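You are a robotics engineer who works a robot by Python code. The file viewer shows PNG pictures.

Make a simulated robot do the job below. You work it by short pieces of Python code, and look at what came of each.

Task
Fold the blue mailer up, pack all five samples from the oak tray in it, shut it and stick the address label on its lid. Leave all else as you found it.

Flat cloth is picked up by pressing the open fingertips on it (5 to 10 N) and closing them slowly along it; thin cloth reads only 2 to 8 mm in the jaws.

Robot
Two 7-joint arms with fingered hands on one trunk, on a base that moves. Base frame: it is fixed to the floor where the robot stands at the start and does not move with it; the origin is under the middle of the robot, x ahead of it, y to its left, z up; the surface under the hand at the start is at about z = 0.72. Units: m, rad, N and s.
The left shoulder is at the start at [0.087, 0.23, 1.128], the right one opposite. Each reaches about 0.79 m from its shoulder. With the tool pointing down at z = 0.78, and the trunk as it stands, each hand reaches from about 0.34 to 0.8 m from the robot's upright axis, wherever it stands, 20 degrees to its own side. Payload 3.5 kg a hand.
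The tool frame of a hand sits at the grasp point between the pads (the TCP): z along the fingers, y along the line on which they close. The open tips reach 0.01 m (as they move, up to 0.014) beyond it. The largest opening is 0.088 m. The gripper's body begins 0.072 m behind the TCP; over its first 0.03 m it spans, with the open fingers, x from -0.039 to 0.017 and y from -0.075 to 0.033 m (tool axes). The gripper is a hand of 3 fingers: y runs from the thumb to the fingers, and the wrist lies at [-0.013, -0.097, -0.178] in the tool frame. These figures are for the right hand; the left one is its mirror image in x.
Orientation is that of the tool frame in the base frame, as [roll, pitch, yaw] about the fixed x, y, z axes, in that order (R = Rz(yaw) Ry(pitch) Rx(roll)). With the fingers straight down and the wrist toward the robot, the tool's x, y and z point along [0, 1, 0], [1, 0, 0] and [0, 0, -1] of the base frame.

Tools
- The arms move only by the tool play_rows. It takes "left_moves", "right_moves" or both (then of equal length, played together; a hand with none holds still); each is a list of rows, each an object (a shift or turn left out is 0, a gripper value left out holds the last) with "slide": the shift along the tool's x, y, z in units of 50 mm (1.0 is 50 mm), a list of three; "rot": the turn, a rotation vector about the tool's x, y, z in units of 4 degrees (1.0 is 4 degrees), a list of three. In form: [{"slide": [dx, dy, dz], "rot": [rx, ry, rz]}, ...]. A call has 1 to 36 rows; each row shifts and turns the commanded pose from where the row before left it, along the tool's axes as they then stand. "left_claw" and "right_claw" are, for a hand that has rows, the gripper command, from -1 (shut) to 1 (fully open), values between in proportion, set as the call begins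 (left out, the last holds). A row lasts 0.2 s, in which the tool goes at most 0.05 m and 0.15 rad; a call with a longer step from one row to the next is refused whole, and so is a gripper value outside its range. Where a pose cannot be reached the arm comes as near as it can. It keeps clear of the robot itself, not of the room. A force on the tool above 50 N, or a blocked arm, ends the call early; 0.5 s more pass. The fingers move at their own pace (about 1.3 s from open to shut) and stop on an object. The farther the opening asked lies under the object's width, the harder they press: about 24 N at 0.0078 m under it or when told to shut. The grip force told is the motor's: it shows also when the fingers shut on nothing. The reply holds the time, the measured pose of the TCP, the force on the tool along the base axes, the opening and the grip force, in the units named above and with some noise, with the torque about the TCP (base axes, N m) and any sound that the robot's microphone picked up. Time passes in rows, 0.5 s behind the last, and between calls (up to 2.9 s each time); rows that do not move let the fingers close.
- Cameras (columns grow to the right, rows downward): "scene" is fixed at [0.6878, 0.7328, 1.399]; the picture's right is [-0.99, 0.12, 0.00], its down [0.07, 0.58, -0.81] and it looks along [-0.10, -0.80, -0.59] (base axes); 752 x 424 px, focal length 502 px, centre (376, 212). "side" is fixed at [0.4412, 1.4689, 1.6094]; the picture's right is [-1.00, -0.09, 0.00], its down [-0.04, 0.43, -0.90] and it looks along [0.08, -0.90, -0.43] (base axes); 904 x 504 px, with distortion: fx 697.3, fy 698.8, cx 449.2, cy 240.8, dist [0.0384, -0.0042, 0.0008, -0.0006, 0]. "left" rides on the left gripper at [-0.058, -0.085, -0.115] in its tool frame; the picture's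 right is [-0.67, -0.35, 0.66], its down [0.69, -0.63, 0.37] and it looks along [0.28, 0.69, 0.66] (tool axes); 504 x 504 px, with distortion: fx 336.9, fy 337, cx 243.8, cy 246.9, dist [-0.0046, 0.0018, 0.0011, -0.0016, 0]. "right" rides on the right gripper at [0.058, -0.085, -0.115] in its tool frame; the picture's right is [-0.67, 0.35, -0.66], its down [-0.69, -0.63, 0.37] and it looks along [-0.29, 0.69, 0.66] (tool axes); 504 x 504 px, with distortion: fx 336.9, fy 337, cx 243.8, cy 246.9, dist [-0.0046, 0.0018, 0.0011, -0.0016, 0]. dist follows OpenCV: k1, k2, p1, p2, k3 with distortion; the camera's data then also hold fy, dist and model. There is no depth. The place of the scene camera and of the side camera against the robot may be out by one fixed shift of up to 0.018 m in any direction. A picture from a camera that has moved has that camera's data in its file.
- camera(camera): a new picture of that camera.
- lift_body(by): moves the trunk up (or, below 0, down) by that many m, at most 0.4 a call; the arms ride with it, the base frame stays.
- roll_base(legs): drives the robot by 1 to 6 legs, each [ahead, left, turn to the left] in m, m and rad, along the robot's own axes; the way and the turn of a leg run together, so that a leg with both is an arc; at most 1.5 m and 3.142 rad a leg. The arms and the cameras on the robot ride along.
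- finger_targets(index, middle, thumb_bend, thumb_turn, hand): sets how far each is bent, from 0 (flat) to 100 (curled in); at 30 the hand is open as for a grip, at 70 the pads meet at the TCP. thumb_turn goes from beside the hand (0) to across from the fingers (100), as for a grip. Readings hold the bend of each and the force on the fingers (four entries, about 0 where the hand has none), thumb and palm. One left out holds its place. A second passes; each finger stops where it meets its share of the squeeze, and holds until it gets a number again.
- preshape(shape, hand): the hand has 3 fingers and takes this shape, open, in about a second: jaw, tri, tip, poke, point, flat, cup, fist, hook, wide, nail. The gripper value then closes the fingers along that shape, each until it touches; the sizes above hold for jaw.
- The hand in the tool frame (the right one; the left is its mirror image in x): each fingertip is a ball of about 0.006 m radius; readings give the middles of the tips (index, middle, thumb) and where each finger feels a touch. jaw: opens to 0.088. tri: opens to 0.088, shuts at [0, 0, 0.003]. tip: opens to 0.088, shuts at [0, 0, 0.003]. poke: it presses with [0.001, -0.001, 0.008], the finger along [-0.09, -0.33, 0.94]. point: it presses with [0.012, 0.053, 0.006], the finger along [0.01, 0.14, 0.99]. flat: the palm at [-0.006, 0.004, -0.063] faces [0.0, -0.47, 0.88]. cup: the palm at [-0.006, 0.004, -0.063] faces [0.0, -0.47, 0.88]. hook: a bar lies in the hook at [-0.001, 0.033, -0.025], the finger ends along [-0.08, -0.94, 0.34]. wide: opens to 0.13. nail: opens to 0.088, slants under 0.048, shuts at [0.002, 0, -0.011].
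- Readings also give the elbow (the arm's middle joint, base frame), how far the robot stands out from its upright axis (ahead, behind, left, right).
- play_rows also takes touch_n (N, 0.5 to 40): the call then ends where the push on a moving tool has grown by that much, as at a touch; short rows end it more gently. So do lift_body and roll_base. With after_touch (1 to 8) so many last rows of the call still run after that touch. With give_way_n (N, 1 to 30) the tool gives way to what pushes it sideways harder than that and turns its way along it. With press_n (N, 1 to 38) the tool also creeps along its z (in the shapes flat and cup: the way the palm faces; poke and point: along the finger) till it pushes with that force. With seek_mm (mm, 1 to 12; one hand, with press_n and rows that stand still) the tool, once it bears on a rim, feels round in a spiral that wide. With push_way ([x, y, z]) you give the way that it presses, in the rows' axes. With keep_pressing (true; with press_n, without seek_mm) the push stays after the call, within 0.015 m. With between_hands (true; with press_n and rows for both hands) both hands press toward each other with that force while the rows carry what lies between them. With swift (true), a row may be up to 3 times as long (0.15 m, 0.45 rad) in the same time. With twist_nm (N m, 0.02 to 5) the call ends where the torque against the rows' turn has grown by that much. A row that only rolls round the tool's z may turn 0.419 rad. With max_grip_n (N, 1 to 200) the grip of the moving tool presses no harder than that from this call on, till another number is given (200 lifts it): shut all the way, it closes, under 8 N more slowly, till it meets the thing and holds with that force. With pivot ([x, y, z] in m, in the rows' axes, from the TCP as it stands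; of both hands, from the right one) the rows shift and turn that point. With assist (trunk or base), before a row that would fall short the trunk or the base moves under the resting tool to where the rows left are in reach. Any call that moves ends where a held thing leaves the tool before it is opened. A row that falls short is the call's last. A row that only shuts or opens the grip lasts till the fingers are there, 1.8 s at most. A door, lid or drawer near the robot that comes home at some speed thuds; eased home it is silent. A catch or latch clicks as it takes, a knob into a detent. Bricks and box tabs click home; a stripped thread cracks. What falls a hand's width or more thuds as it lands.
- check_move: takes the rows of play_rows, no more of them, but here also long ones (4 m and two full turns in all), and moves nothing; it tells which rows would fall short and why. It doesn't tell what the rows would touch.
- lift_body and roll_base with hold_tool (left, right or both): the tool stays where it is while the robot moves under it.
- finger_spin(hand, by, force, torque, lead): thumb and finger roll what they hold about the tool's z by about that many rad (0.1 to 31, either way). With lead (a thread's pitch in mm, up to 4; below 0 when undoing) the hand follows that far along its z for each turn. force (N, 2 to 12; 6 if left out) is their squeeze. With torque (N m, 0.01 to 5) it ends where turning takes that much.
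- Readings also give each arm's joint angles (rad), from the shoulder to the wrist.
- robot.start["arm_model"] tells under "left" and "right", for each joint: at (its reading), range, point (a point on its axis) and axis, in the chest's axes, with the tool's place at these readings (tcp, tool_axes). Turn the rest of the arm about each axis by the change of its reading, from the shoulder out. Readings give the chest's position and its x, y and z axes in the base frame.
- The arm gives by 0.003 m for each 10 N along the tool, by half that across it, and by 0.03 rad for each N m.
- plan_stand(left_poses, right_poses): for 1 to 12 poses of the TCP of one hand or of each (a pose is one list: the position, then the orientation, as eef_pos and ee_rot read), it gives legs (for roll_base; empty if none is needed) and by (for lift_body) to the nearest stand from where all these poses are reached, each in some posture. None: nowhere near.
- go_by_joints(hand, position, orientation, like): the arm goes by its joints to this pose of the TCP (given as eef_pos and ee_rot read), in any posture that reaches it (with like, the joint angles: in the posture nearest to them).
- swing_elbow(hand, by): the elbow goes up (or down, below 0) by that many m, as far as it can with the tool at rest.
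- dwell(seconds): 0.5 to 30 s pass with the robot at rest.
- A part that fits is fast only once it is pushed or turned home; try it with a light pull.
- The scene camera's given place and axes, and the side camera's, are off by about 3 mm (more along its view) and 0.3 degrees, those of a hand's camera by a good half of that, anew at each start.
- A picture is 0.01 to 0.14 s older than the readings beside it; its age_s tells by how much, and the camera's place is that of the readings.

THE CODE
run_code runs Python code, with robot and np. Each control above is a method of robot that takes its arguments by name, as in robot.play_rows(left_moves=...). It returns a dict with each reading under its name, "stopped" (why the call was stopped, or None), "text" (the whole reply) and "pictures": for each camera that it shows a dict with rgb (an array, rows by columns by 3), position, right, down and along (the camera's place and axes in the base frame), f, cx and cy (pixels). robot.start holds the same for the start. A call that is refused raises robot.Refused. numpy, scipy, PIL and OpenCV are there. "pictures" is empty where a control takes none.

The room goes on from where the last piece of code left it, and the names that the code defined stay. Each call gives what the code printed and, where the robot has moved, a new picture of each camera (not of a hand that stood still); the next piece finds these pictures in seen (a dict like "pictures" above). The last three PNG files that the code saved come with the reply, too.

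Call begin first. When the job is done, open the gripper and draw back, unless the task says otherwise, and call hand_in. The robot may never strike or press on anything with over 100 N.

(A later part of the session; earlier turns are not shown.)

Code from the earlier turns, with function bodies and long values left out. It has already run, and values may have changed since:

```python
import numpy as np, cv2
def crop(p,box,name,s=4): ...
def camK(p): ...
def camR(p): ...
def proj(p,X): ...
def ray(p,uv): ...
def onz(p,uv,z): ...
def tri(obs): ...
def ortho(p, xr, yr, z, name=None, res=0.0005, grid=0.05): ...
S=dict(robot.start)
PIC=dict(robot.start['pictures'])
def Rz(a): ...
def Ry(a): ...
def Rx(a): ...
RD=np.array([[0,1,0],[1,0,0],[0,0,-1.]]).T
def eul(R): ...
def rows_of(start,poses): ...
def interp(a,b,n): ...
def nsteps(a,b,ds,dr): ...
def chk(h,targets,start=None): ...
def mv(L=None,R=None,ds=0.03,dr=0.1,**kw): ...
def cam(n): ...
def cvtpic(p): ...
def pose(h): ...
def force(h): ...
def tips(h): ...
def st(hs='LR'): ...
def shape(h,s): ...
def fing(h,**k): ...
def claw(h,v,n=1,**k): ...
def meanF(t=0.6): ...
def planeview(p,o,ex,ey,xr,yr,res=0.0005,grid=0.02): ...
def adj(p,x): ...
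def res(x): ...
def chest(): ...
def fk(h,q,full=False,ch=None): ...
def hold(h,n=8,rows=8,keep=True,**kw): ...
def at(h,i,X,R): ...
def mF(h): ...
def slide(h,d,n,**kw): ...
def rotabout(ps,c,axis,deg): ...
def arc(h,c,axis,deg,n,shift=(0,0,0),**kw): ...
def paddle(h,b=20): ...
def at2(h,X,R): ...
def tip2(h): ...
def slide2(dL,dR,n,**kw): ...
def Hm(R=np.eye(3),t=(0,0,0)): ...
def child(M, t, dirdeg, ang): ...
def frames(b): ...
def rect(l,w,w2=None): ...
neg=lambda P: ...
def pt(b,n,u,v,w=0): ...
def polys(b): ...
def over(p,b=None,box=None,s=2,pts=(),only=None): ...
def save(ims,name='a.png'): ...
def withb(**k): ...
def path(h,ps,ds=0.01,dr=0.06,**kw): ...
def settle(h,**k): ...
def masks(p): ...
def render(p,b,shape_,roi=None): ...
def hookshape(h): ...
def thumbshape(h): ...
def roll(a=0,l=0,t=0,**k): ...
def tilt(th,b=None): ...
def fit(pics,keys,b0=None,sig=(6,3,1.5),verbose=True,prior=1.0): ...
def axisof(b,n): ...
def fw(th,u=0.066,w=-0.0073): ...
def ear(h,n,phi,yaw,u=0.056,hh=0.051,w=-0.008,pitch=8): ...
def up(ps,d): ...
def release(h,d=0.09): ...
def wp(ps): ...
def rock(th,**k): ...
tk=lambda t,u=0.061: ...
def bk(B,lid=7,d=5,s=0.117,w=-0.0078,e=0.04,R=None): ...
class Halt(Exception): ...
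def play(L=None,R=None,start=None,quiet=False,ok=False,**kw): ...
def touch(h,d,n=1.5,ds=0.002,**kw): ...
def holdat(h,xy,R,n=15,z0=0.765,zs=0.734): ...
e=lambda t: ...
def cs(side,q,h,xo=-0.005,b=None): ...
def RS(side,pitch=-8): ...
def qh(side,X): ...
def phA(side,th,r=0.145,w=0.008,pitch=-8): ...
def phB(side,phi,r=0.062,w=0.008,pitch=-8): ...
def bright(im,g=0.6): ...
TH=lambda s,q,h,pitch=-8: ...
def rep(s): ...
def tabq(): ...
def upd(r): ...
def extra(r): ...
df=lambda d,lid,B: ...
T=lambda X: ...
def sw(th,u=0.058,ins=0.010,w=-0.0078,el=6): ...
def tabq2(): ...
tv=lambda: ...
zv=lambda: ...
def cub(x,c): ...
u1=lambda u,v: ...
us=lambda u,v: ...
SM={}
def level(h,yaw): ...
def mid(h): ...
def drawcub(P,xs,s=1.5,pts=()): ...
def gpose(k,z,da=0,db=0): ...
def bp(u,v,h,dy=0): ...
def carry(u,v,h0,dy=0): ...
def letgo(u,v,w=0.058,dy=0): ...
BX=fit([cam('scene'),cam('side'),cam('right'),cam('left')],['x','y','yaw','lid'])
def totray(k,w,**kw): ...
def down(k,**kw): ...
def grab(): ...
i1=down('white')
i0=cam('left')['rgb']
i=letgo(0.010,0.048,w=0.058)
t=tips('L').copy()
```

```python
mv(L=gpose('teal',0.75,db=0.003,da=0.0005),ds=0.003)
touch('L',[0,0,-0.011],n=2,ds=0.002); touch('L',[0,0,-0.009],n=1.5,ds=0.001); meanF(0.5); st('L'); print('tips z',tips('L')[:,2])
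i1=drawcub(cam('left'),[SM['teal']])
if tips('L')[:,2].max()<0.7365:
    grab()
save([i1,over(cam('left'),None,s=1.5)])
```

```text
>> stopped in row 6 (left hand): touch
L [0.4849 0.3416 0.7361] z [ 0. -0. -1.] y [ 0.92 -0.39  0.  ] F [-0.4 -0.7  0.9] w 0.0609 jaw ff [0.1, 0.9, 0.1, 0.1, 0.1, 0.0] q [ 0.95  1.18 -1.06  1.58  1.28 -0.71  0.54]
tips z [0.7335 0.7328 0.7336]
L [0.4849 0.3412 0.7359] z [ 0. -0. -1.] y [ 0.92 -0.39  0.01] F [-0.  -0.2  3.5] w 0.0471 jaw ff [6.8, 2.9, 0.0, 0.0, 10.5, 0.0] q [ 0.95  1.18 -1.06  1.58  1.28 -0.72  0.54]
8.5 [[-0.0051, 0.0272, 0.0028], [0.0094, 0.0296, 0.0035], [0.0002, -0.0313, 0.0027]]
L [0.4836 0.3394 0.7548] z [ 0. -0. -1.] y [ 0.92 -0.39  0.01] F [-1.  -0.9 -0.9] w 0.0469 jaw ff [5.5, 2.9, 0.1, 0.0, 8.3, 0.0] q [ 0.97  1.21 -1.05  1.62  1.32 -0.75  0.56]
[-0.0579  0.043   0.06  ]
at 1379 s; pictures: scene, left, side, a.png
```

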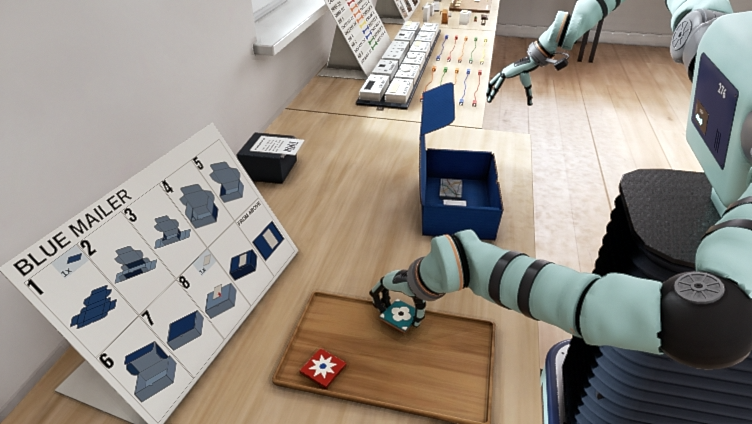

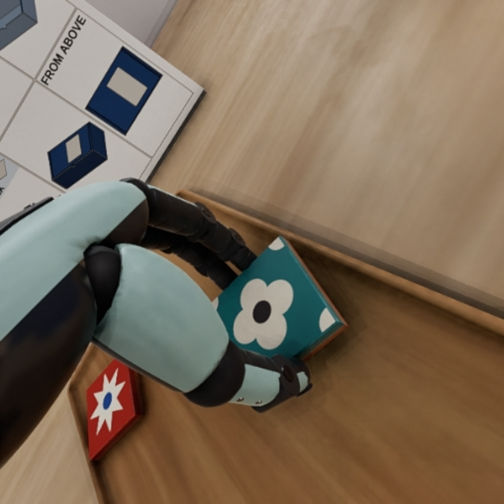

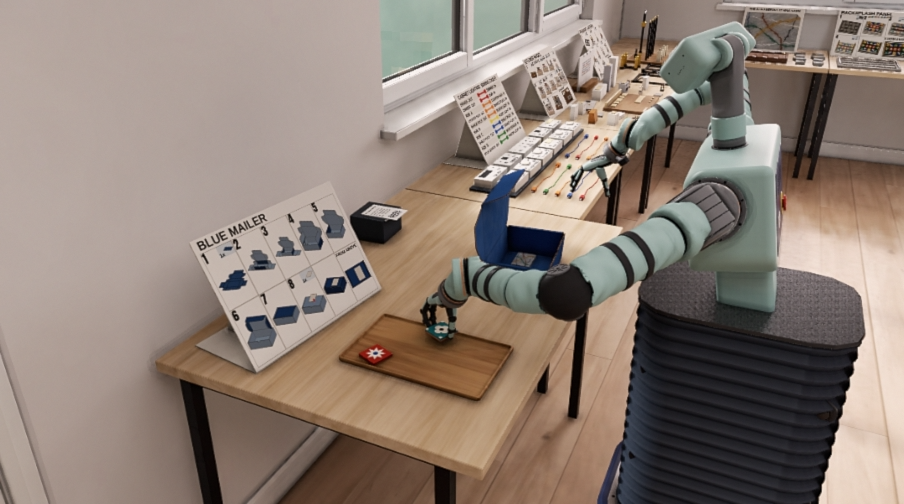

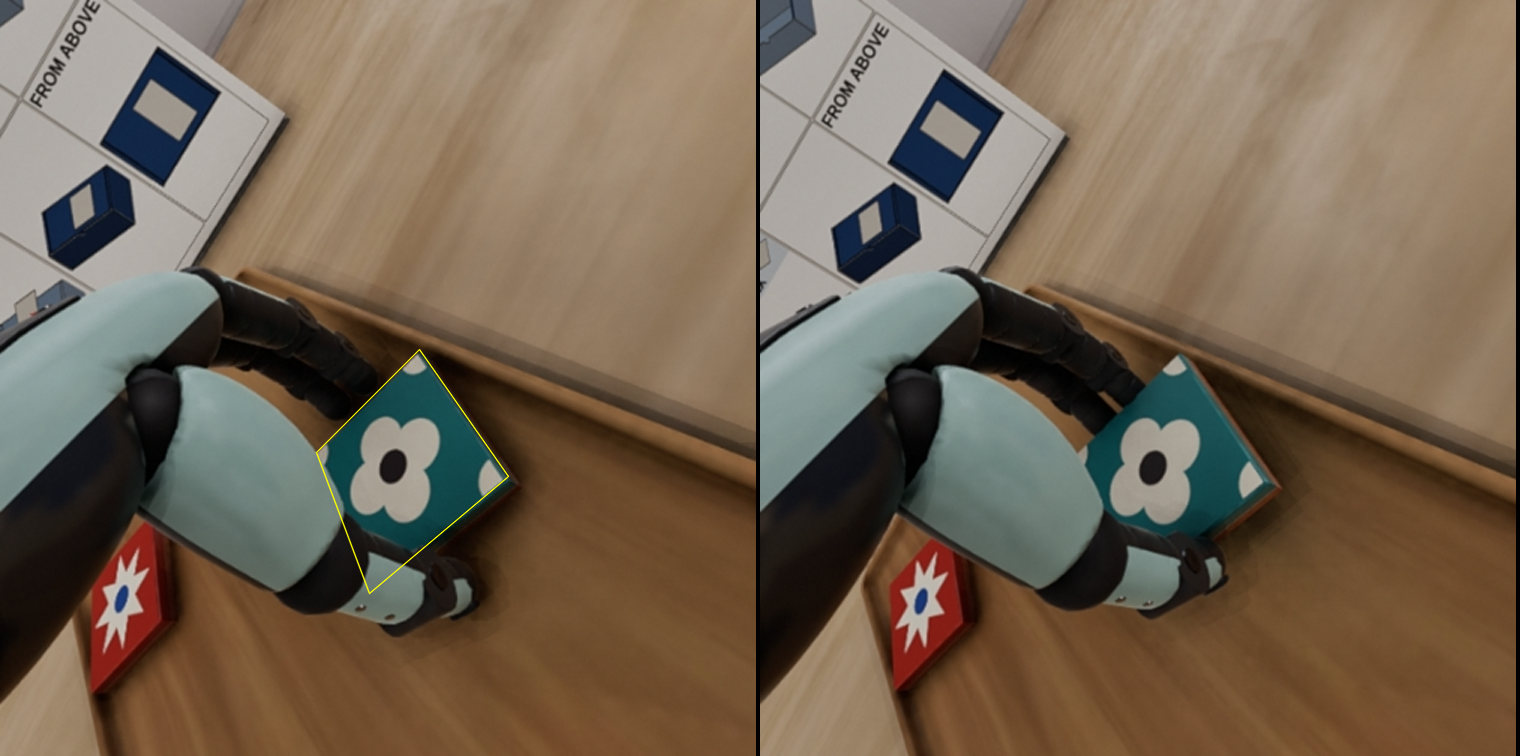

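```python
carry(0.013,-0.048,0.023)
i0=cam('left')['rgb']
i=letgo(0.013,-0.048,w=0.060)
save([bright(i0),bright(i),bright(over(cam('left'),BX,s=1,only=['base']))],'b.png')
totray('red',0.063)
i1=down('red')
if tips('L')[:,2].max()<0.7365:
    grab()
save([i1,over(cam('left'),None,s=1.5)])
```

```text
>> stopped in row 7 (left hand): touch
L [ 0.4425 -0.0953  0.7443] z [ 0.  0. -1.] y [0.99 0.13 0.  ] F [ 0.4 -0.5  0.2] w 0.0463 jaw ff [5.9, 3.2, 0.0, 0.0, 8.9, 0.0] q [ 1.44 -0.02 -1.32  1.04  1.03 -1.67  2.1 ]
L [ 0.4425 -0.0952  0.7444] z [ 0.  0. -1.] y [0.99 0.13 0.  ] F [0.1 1.  0.6] w 0.0601 jaw ff [0.1, 0.1, 0.0, 0.0, 0.1, 0.1] q [ 1.44 -0.02 -1.32  1.04  1.03 -1.67  2.1 ]
  >> stopped in row 6 (left hand): touch
L [0.5823 0.4578 0.7356] z [ 0. -0. -1.] y [ 0.93 -0.37  0.  ] F [1.5 0.9 0.5] w 0.0641 jaw ff [0.1, 1.6, 0.0, 0.1, 0.1, 0.1] q [ 1.08  0.88 -0.8   0.66  1.89 -0.91 -0.41]
tips z [0.7328 0.7314 0.7325]
L [0.5822 0.4584 0.7354] z [ 0. -0. -1.] y [ 0.93 -0.37  0.  ] F [-0.3  0.6  2.3] w 0.0477 jaw ff [5.8, 2.5, 0.1, 0.1, 9.5, 0.1] q [ 1.09  0.88 -0.8   0.65  1.89 -0.91 -0.42]
8.9 [[-0.0049, 0.0297, 0.0026], [0.0087, 0.0281, 0.0031], [-0.0001, -0.031, 0.0031]]
L [0.5825 0.4582 0.7565] z [ 0. -0. -1.] y [ 0.93 -0.37  0.  ] F [-0.5 -0.8  0.5] w 0.0468 jaw ff [5.5, 3.3, 0.1, 0.0, 8.7, 0.0] q [ 1.09  0.93 -0.8   0.74  1.88 -0.93 -0.34]
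[ 0.1535 -0.2212 -0.21  ]
at 1419 s; pictures: scene, left, side, b.png, a.png
```

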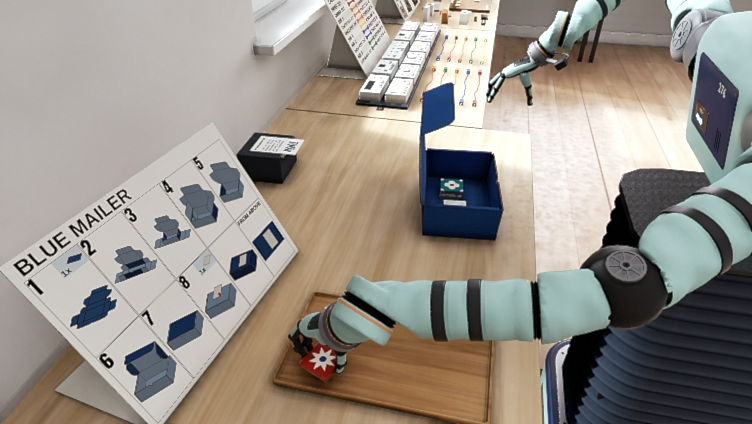

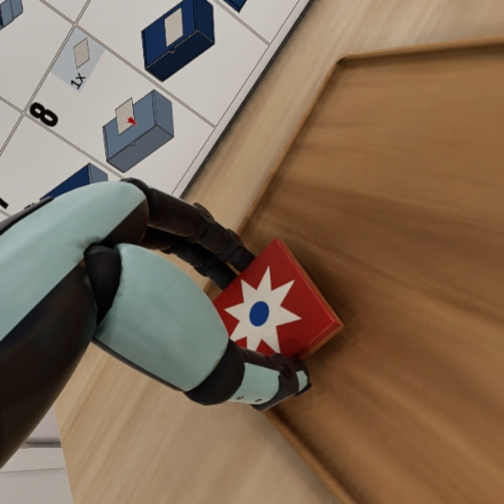

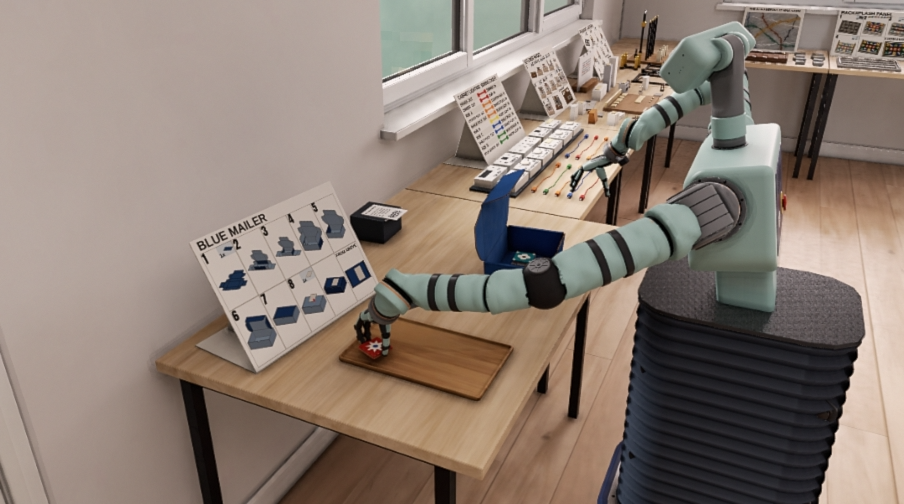

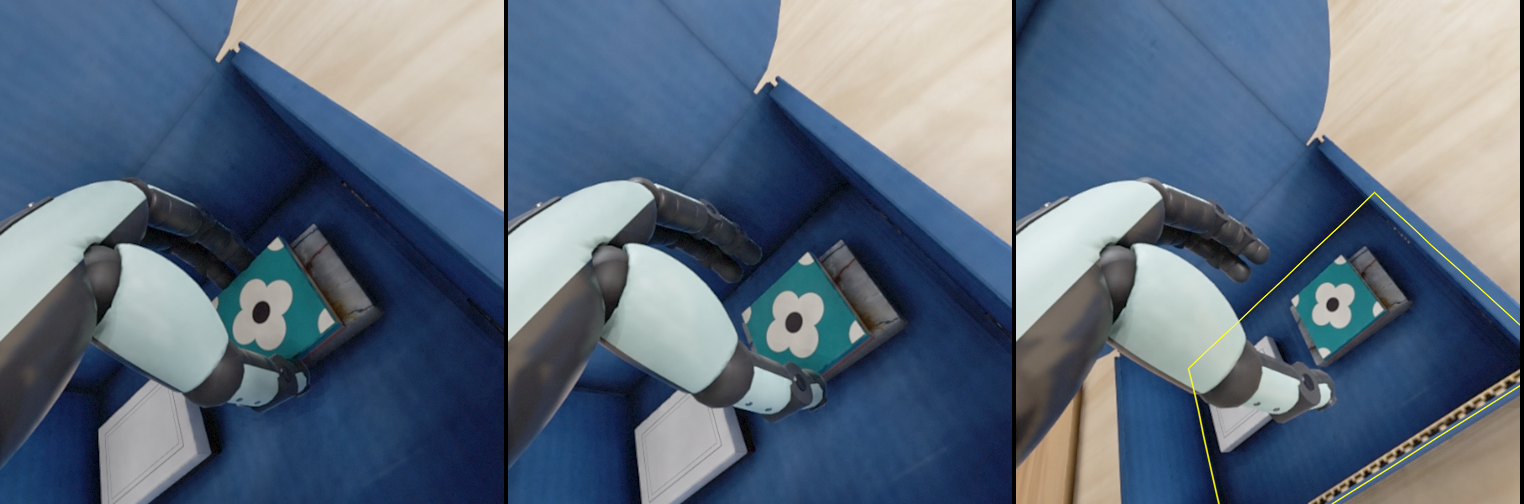

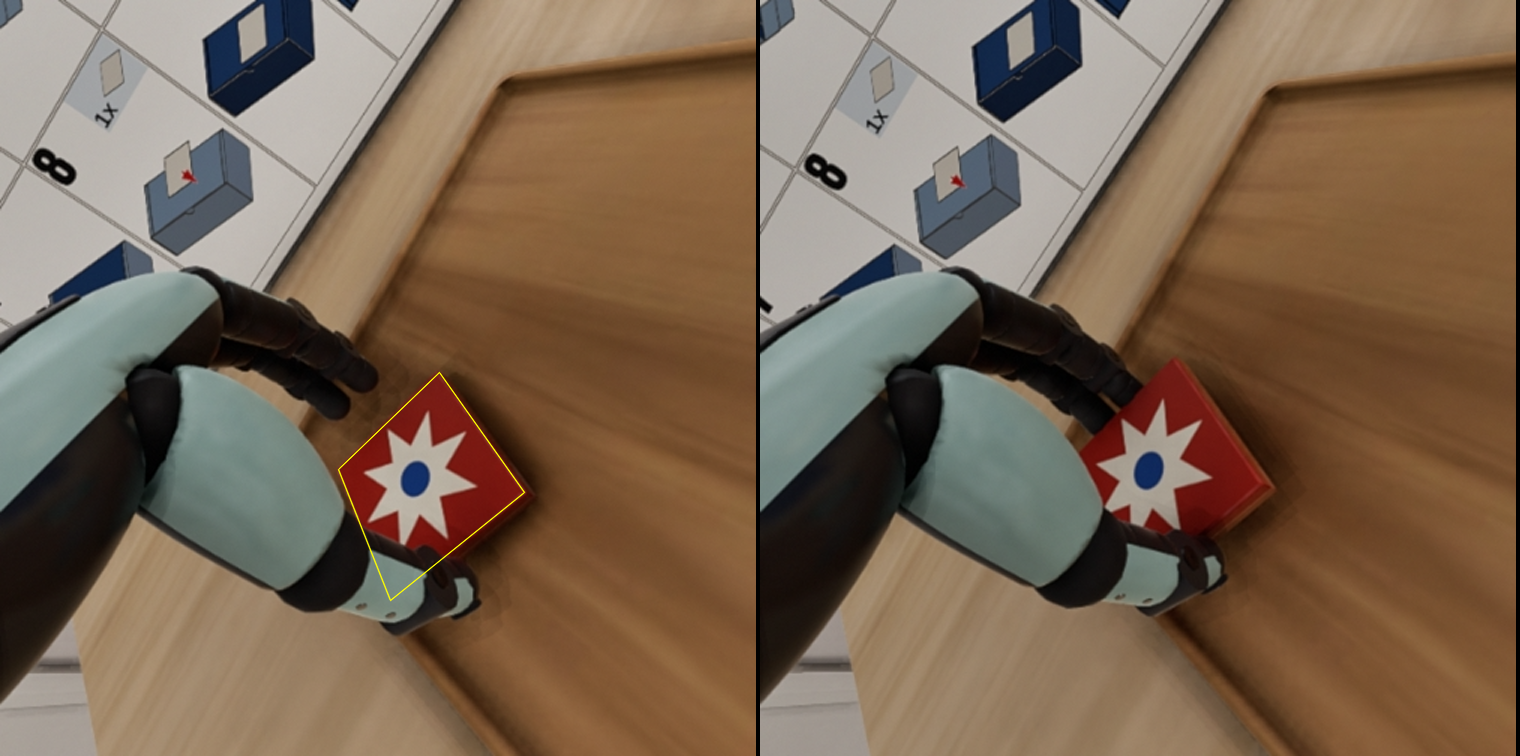

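```python
carry(0.010,0.045,0.031)
i0=cam('left')['rgb']
i=letgo(0.010,0.045,w=0.060)
mv(L=([0.36,0.12,0.87],Rz(-45)@RD))
BX=fit([cam('scene'),cam('side'),cam('right'),cam('left')],['x','y','yaw','lid','tuck','dL','dR'])
save([bright(i0),bright(over(PIC['left'],None,s=1.6))])
for k in ('dL','tuck','lid','F'): 
    M=np.linalg.inv(frames(BX)[k]); print(k,[(M@np.r_[q,1])[:2].round(4).tolist() for q in polys(BX)[k]])
```

```text
>> stopped in row 9 (left hand): touch
L [ 0.4252 -0.0054  0.7523] z [ 0.  0. -1.] y [0.99 0.12 0.  ] F [-0.9 -0.5 -0.6] w 0.0463 jaw ff [5.7, 2.7, 0.1, 0.1, 8.4, 0.0] q [ 1.3   0.3  -1.29  1.51  1.04 -1.85  2.2 ]
L [ 0.4252 -0.0054  0.7521] z [ 0.  0. -1.] y [0.99 0.12 0.  ] F [ 0.6  0.4 -0.7] w 0.0618 jaw ff [0.0, 0.0, 0.0, 0.1, 0.1, 0.0] q [ 1.3   0.3  -1.29  1.51  1.04 -1.85  2.2 ]
fit 1607 {'x': 0.4231, 'y': -0.05, 'yaw': 7.0, 'lid': -1.3, 'tuck': 66.8, 'dL': 2.3, 'dR': -4.3}
dL [[-0.0, -0.002], [0.015, -0.006], [0.03, -0.015], [0.048, -0.034], [0.068, -0.063], [0.068, -0.118], [0.0, -0.142]]
tuck [[-0.0, -0.106], [0.055, -0.106], [0.066, -0.101], [0.071, -0.09], [0.071, 0.09], [0.066, 0.101], [0.055, 0.106], [-0.0, 0.106]]
lid [[0.0, -0.11], [0.15, -0.11], [0.15, 0.11], [0.0, 0.11]]
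F [[0.0, -0.1185], [0.076, -0.1185], [0.076, 0.1185], [-0.0, 0.1185]]
at 1445 s; pictures: scene, left, side, a.png
```

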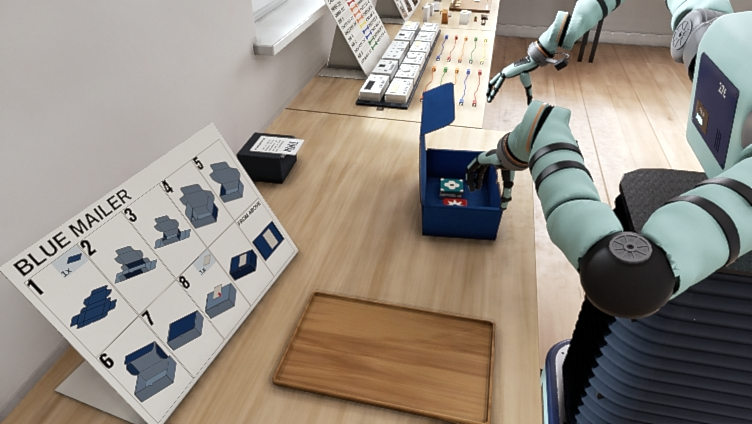

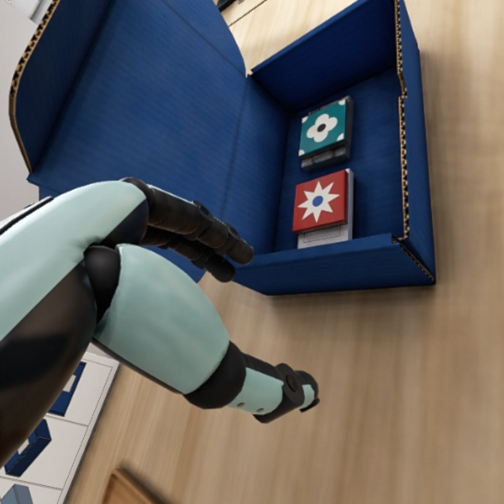

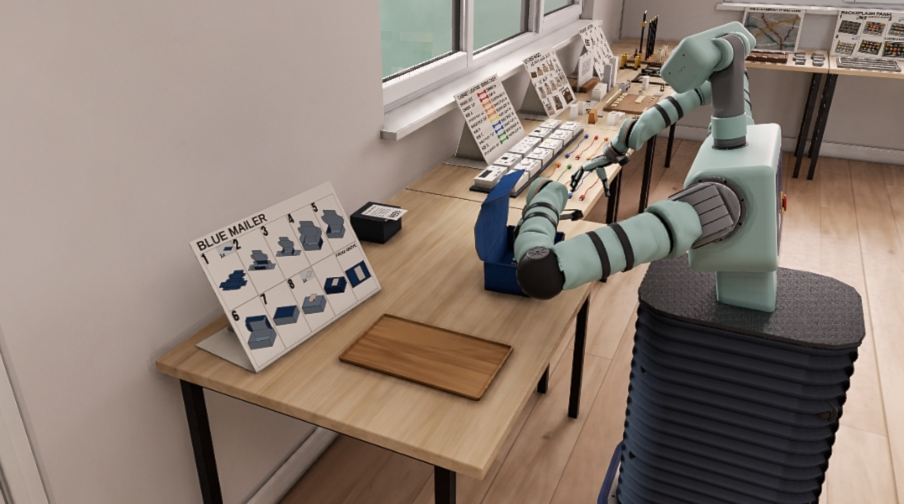

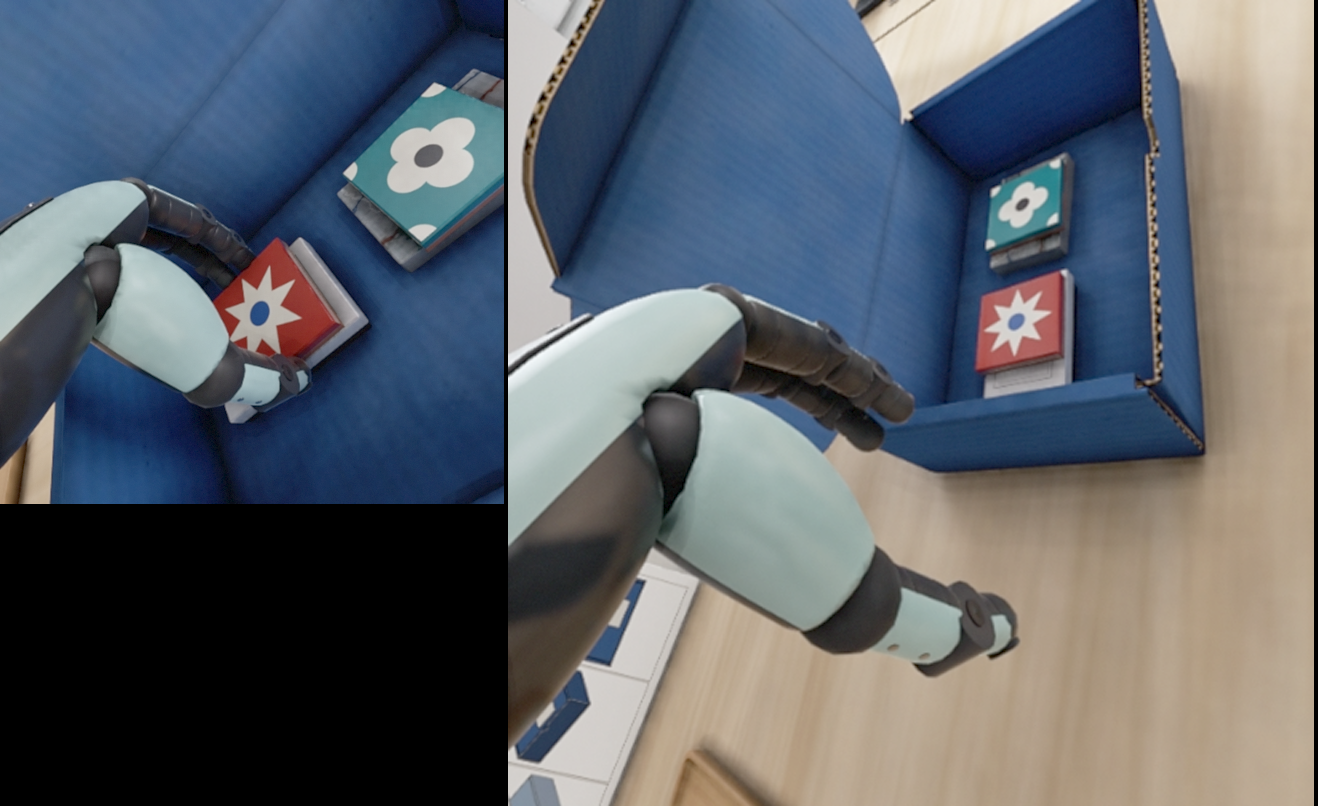

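```python
mv(L=([0.36,0.30,0.89],Rz(-45)@RD))
roll(-0.02,-0.115)
shape('L','point'); meanF(0.8); print(S['left_fingertips'])
BX=fit([cam('scene'),cam('side'),cam('right'),cam('left')],['x','y','yaw','lid','tuck','dL','dR'])
def flap(side,th,u=0.05,s=0.07,w=-0.0078,load=None,pitch=-30,dy=80,kf=0.8,b0=None):
    b0=b0 or BX; sg=1 if side=='L' else -1
    m=min(max((th-b0['d'+side])/32,0),1) if load is None else load
    ph=kf*(0.133*m/u)*np.cos(np.radians(th))*s/(0.21/32)
    bb=dict(b0); bb.update({'lid':b0['lid']+ph,'d'+side:th})
    return at(side,0,pt(bb,'d'+side,u,-sg*s,w),Rz(b0['yaw']-sg*dy)@Ry(pitch)@RD)
for dy in (90,80,70):
    ps=[flap('L',-12,u=0.10,dy=dy)]+[flap('L',t,dy=dy) for t in (-12,0,15,32,60,90,122)]
    print(dy,chk('L',ps).split('\n')[0])
for t in (-12,0,15,32,45,60,75,90,105,122):
    q=flap('L',t); print(t,np.round(np.linalg.inv(frames(BX)['base'])@np.r_[q[0]+q[1]@np.array(S['left_fingertips'][0]),1],3)[:3])
```

```text
robot [-0.12  -0.067] -0.2
[[-0.0113, 0.0526, 0.0006], [0.0082, -0.0052, -0.0484], [-0.0162, 0.0262, -0.023]]
fit 1286 {'x': 0.4231, 'y': -0.0481, 'yaw': 7.3, 'lid': -1.3, 'tuck': 68.3, 'dL': 1.1, 'dR': -2.8}
90 left hand would fall short: row 1 (row 1: the arm is stretched; short by 0.004 m and 0.017 rad; another posture of the arm reaches the last pose; with assist the robot looks for a place from which the rows are in reach)
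80 every row is in reach
70 every row is in reach
-12 [0.105 0.157 0.145]
0 [0.095 0.16  0.146]
15 [0.07  0.16  0.146]
32 [0.045 0.157 0.14 ]
45 [0.038 0.151 0.139]
60 [0.034 0.142 0.142]
75 [0.033 0.13  0.146]
90 [0.037 0.118 0.15 ]
105 [0.044 0.105 0.155]
122 [0.057 0.09  0.157]
at 1451 s; pictures: scene, right, left, side
```

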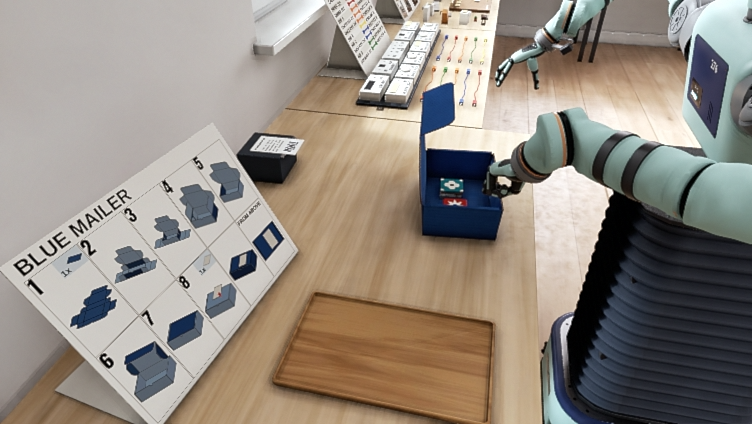

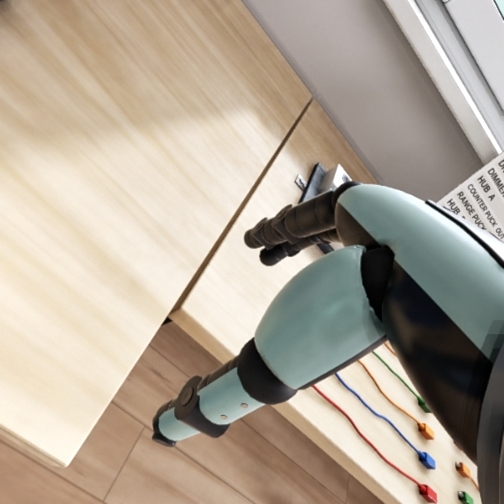

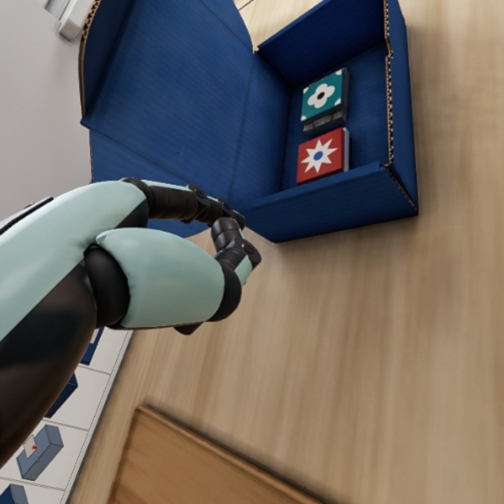

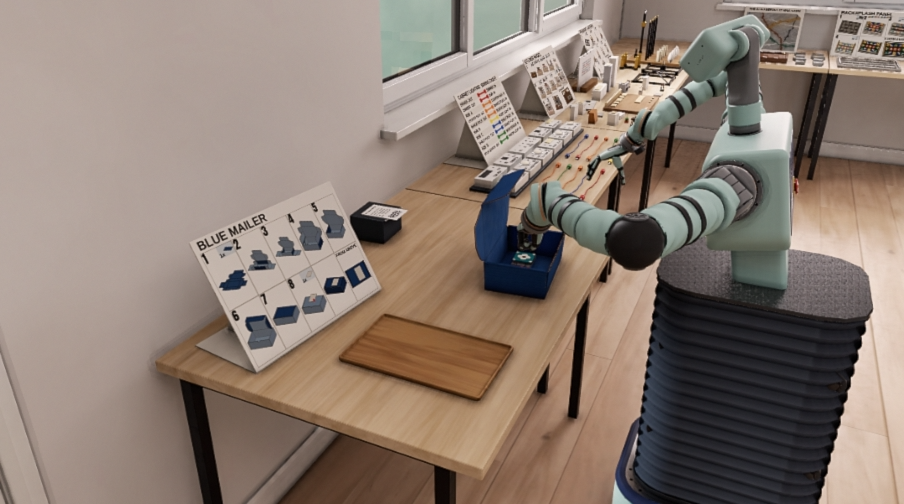

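```python
mv(L=([0.36,0.27,0.89],Rz(-50)@Ry(-15)@RD))
roll(0.035,-0.01)
def pinchF(h,v=0.0,n=13):
    sg=1 if h=='L' else -1
    R0=Rz(BX['yaw'])@RD; X=pt(BX,'F',0.054,0.0)+Rz(BX['yaw'])@np.array([0,v,0])
    mv(**{h:(X+[-0.01,sg*0.06,0.085],Rz(BX['yaw']-sg*15)@RD)})
    claw(h,-0.2,5)
    mv(**{h:(X+[0,0,0.05],R0)},ds=0.015); mv(**{h:(X,R0)},ds=0.008,touch_n=3)
    claw(h,-1,8,max_grip_n=24); st(h)
    hold(h,n); st(h)
BX=fit([cam('scene'),cam('side'),cam('left')],['x','y','yaw'])
pinchF('R')
ps=[flap('L',-12,u=0.11,dy=88)]+[flap('L',t,dy=88) for t in (-12,0,15,32,60,90,122)]
print(chk('L',ps).split('\n')[0])
BX=fit([cam('scene'),cam('side'),cam('left'),cam('right')],['x','y','yaw','lid','dL'])
```

```text
robot [-0.0829 -0.078 ] -0.1
fit 952 {'x': 0.424, 'y': -0.05, 'yaw': 7.5}
R [ 0.3476 -0.0604  0.7782] z [-0.    0.01 -1.  ] y [0.99 0.13 0.  ] F [-1.6  0.8 -0.3] w 0.0 jaw ff [14.6, 6.7, 0.0, 0.1, 21.9, 0.0] q [ 1.1   0.47 -1.2   2.03  1.04 -2.05  2.14]
R [ 0.3476 -0.0593  0.7751] z [ 0.  0. -1.] y [0.99 0.13 0.  ] F [-0.7  0.9 13.4] w 0.0 jaw ff [15.8, 8.1, 0.0, 0.0, 24.5, 0.1] q [ 1.1   0.47 -1.21  2.02  1.03 -2.04  2.13]
every row is in reach
fit 3172 {'x': 0.4237, 'y': -0.0499, 'yaw': 6.9, 'lid': -1.5, 'dL': 1.2}
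at 1467 s; pictures: scene, right, left, side
```

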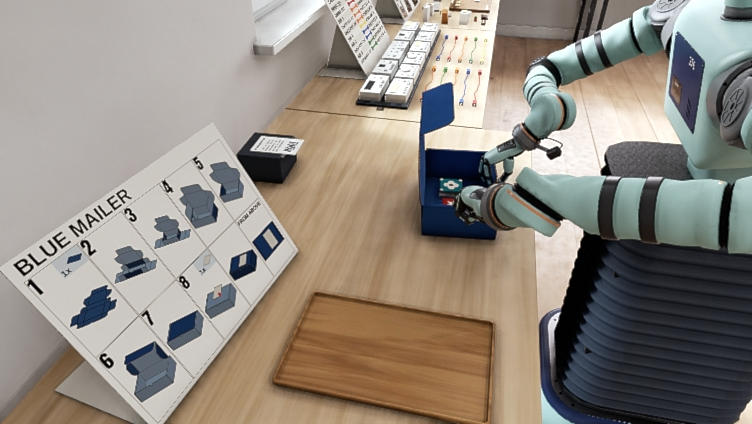

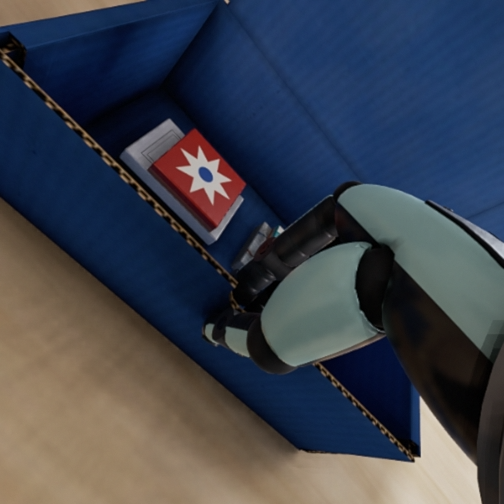

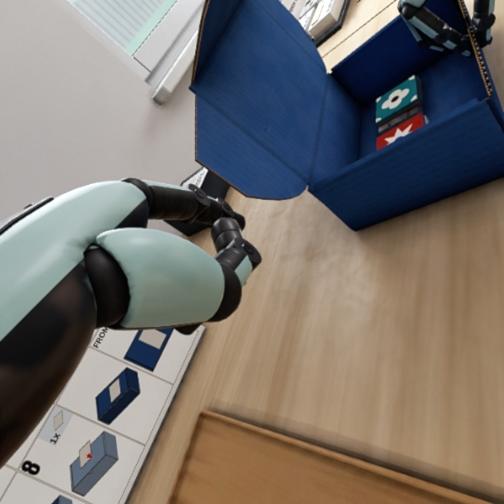

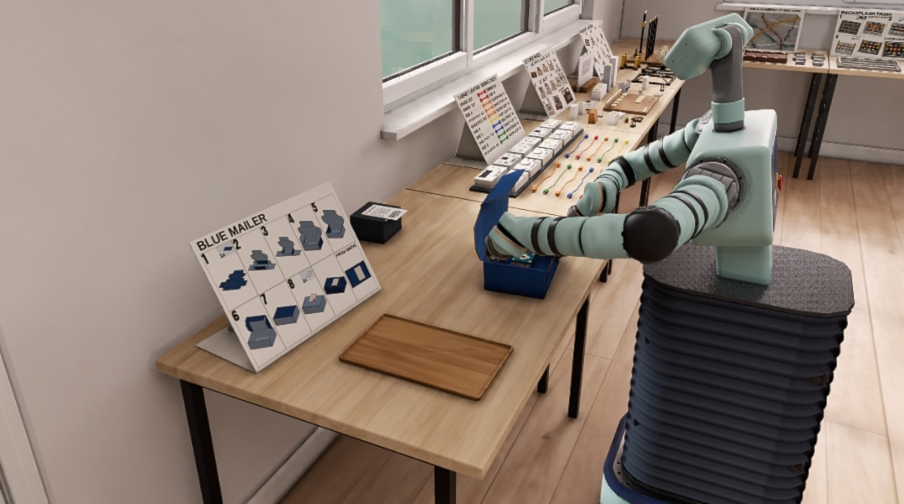

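```python
FB=dict(BX)
fl=lambda t,**k:flap('L',t,dy=88,b0=FB,**k)
path('L',[fl(-12,u=0.11)],ds=0.02,dr=0.08); path('L',[fl(-12)],ds=0.008,touch_n=3)
path('L',[fl(t) for t in (0,8,16,24,32)],ds=0.005,touch_n=6); meanF(0.5); print(mF('L'),S['left_finger forces'])
b=fit([cam('scene'),cam('side'),cam('left')],['lid','dL'],withb(lid=15,dL=30)); i1=over(PIC['left'],b,s=1,only=['dL','lid'])
path('L',[fl(t) for t in (39,46,53,60)],ds=0.005,touch_n=6); meanF(0.5); print(mF('L'),S['left_finger forces'])
b=fit([cam('scene'),cam('side'),cam('left')],['lid','dL'],withb(lid=10,dL=60))
save([bright(i1),bright(over(PIC['left'],b,s=1,only=['dL','lid'])),bright(over(cam('right'),b,s=1,only=['dL','lid']))])
```

```text
[2.8637 0.6642 1.42  ] [2.7, 0.0, 0.1, 0.0, 0.0, 0.1]
fit 842 {'lid': 19.1, 'dL': 22.0}
[ 1.2855  2.5209 -0.55  ] [2.7, 0.0, 0.0, 0.1, 0.0, 0.0]
fit 887 {'lid': 12.3, 'dL': 60.5}
at 1479 s; pictures: scene, left, side, a.png
```

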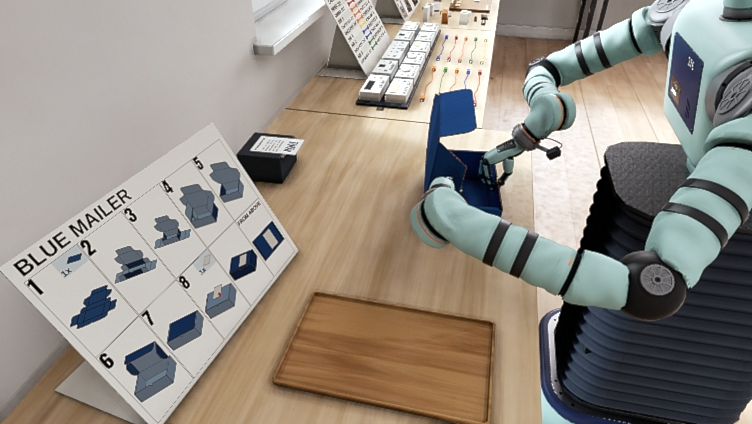

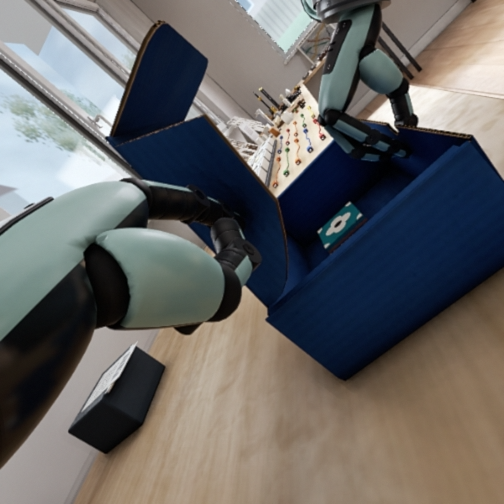

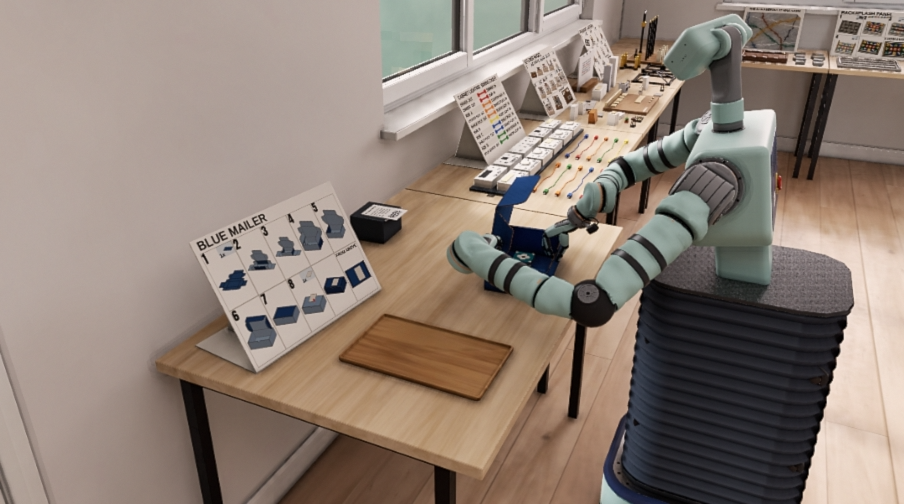

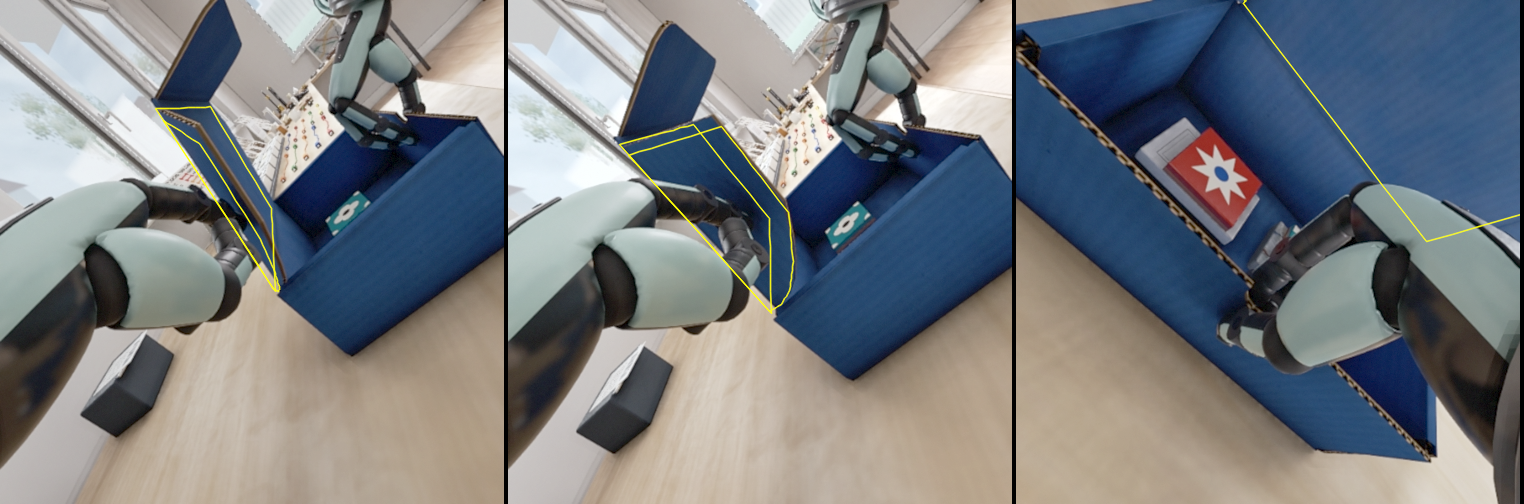

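```python
path('L',[fl(t) for t in (68,76,84,92,100,107,114,121)],ds=0.005,touch_n=6); meanF(1.0); print(mF('L'),S['left_finger forces'])
b=fit([cam('scene'),cam('side'),cam('left')],['x','y','yaw','lid','dL'],withb(lid=-10,dL=120)); i1=over(PIC['left'],b,s=1,only=['dL','lid']); i3=over(cam('right'),b,s=1,only=['dL','lid'])
path('L',[fl(t,load=max(0,(t-88)/33)) for t in (114,107,100,92,84,74)],ds=0.005); slide('L',[0,0.03,0],5); meanF(1.0)
b=fit([cam('scene'),cam('side'),cam('left')],['x','y','yaw','lid','dL'],withb(lid=-2,dL=88))
save([bright(i1),bright(over(PIC['left'],b,s=1,only=['dL','lid'])),over(PIC['scene'],b,(380,70,540,260),2.6,only=['dL','lid'])])
```

```text
[-1.8132  2.8984 -0.26  ] [2.8, 0.1, 0.0, 0.1, 0.0, 0.0]
fit 1011 {'x': 0.4222, 'y': -0.0476, 'yaw': 7.0, 'lid': -2.9, 'dL': 130.9}
fit 453 {'x': 0.4227, 'y': -0.0484, 'yaw': 6.9, 'lid': 1.8, 'dL': 88.1}
at 1489 s; pictures: scene, left, side, a.png
```

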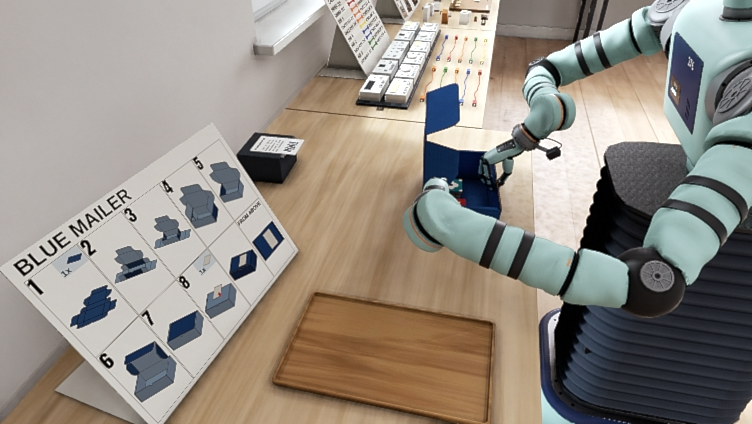

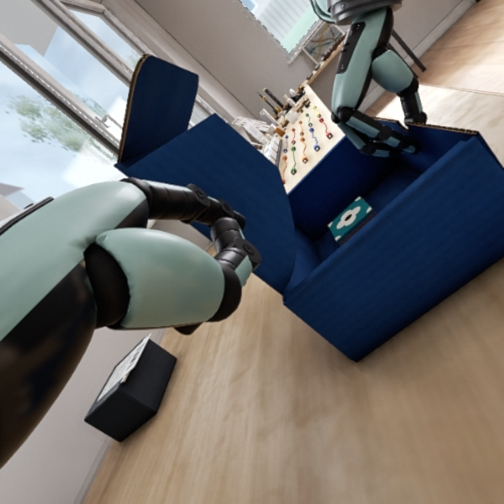

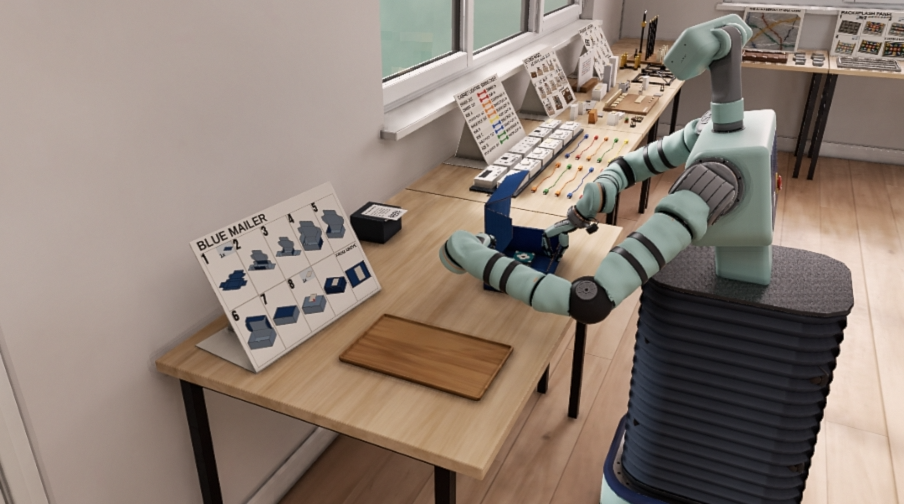

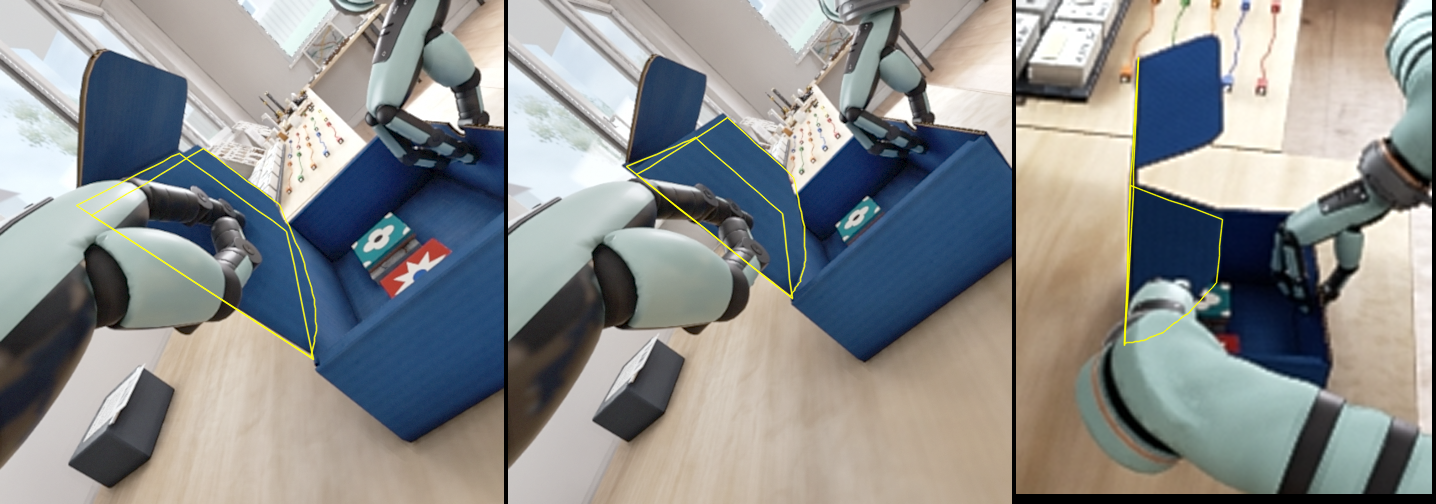

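```python
BX.update(lid=1.5,dL=88)
mv(L=([0.36,0.22,0.89],Rz(-40)@Ry(-10)@RD),ds=0.02); shape('L','jaw')
slide('R',[0,0,0.003],3,ok=True) if False else slide('R',[0,0,0.003],3)
claw('R',-0.2,5,max_grip_n=200); slide('R',[0,0,0.06],6)
mv(R=([0.34,-0.22,0.88],Rz(40)@RD)); shape('R','point'); meanF(0.6)
BX=fit([cam('scene'),cam('side'),cam('left'),cam('right')],['x','y','yaw','lid','dL','dR'])
i0=over(PIC['right'],BX,s=1,only=['dL','dR','lid'])
mv(R=([0.42,-0.33,0.89],Rz(70)@Ry(-15)@RD))
pinchF('L')
BX=fit([cam('scene'),cam('side'),cam('left'),cam('right')],['x','y','yaw','lid','dR'])
FB=dict(BX); fr=lambda t,**k:flap('R',t,dy=85,b0=FB,**k)
print(chk('R',[fr(-16,u=0.11)]+[fr(t) for t in (-16,0,15,32,60,90,122)]).split('\n')[0])
save([bright(i0),bright(over(PIC['right'],BX,s=1,only=['dL','dR','lid'])),bright(over(PIC['left'],BX,s=1,only=['dL','dR','lid']))])
```

```text
fit 2522 {'x': 0.4249, 'y': -0.0489, 'yaw': 6.6, 'lid': 3.1, 'dL': 92.0, 'dR': -0.8}
L [ 0.346  -0.0574  0.7769] z [-0. -0. -1.] y [ 0.99  0.11 -0.  ] F [ 1.2 -0.1 -0.4] w 0.0001 jaw ff [16.6, 5.4, 0.1, 0.0, 21.9, 0.0] q [ 1.04  0.48 -1.17  2.07  1.16 -2.32  2.46]
L [ 0.3455 -0.0562  0.7741] z [ 0. -0. -1.] y [0.99 0.11 0.  ] F [-0.3  1.3 13. ] w 0.0001 jaw ff [18.9, 6.2, 0.1, 0.0, 24.6, 0.1] q [ 1.04  0.48 -1.18  2.06  1.14 -2.31  2.44]
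fit 1922 {'x': 0.4236, 'y': -0.0493, 'yaw': 7.2, 'lid': 2.8, 'dR': 0.2}
right hand would fall short: row 1, 2 (row 1: the arm is stretched; short by 0.03 m and 0.07 rad; another posture of the arm reaches the last pose; with assist the robot looks for a place from which the rows are in reach)
at 1517 s; pictures: scene, right, left, side, a.png
```

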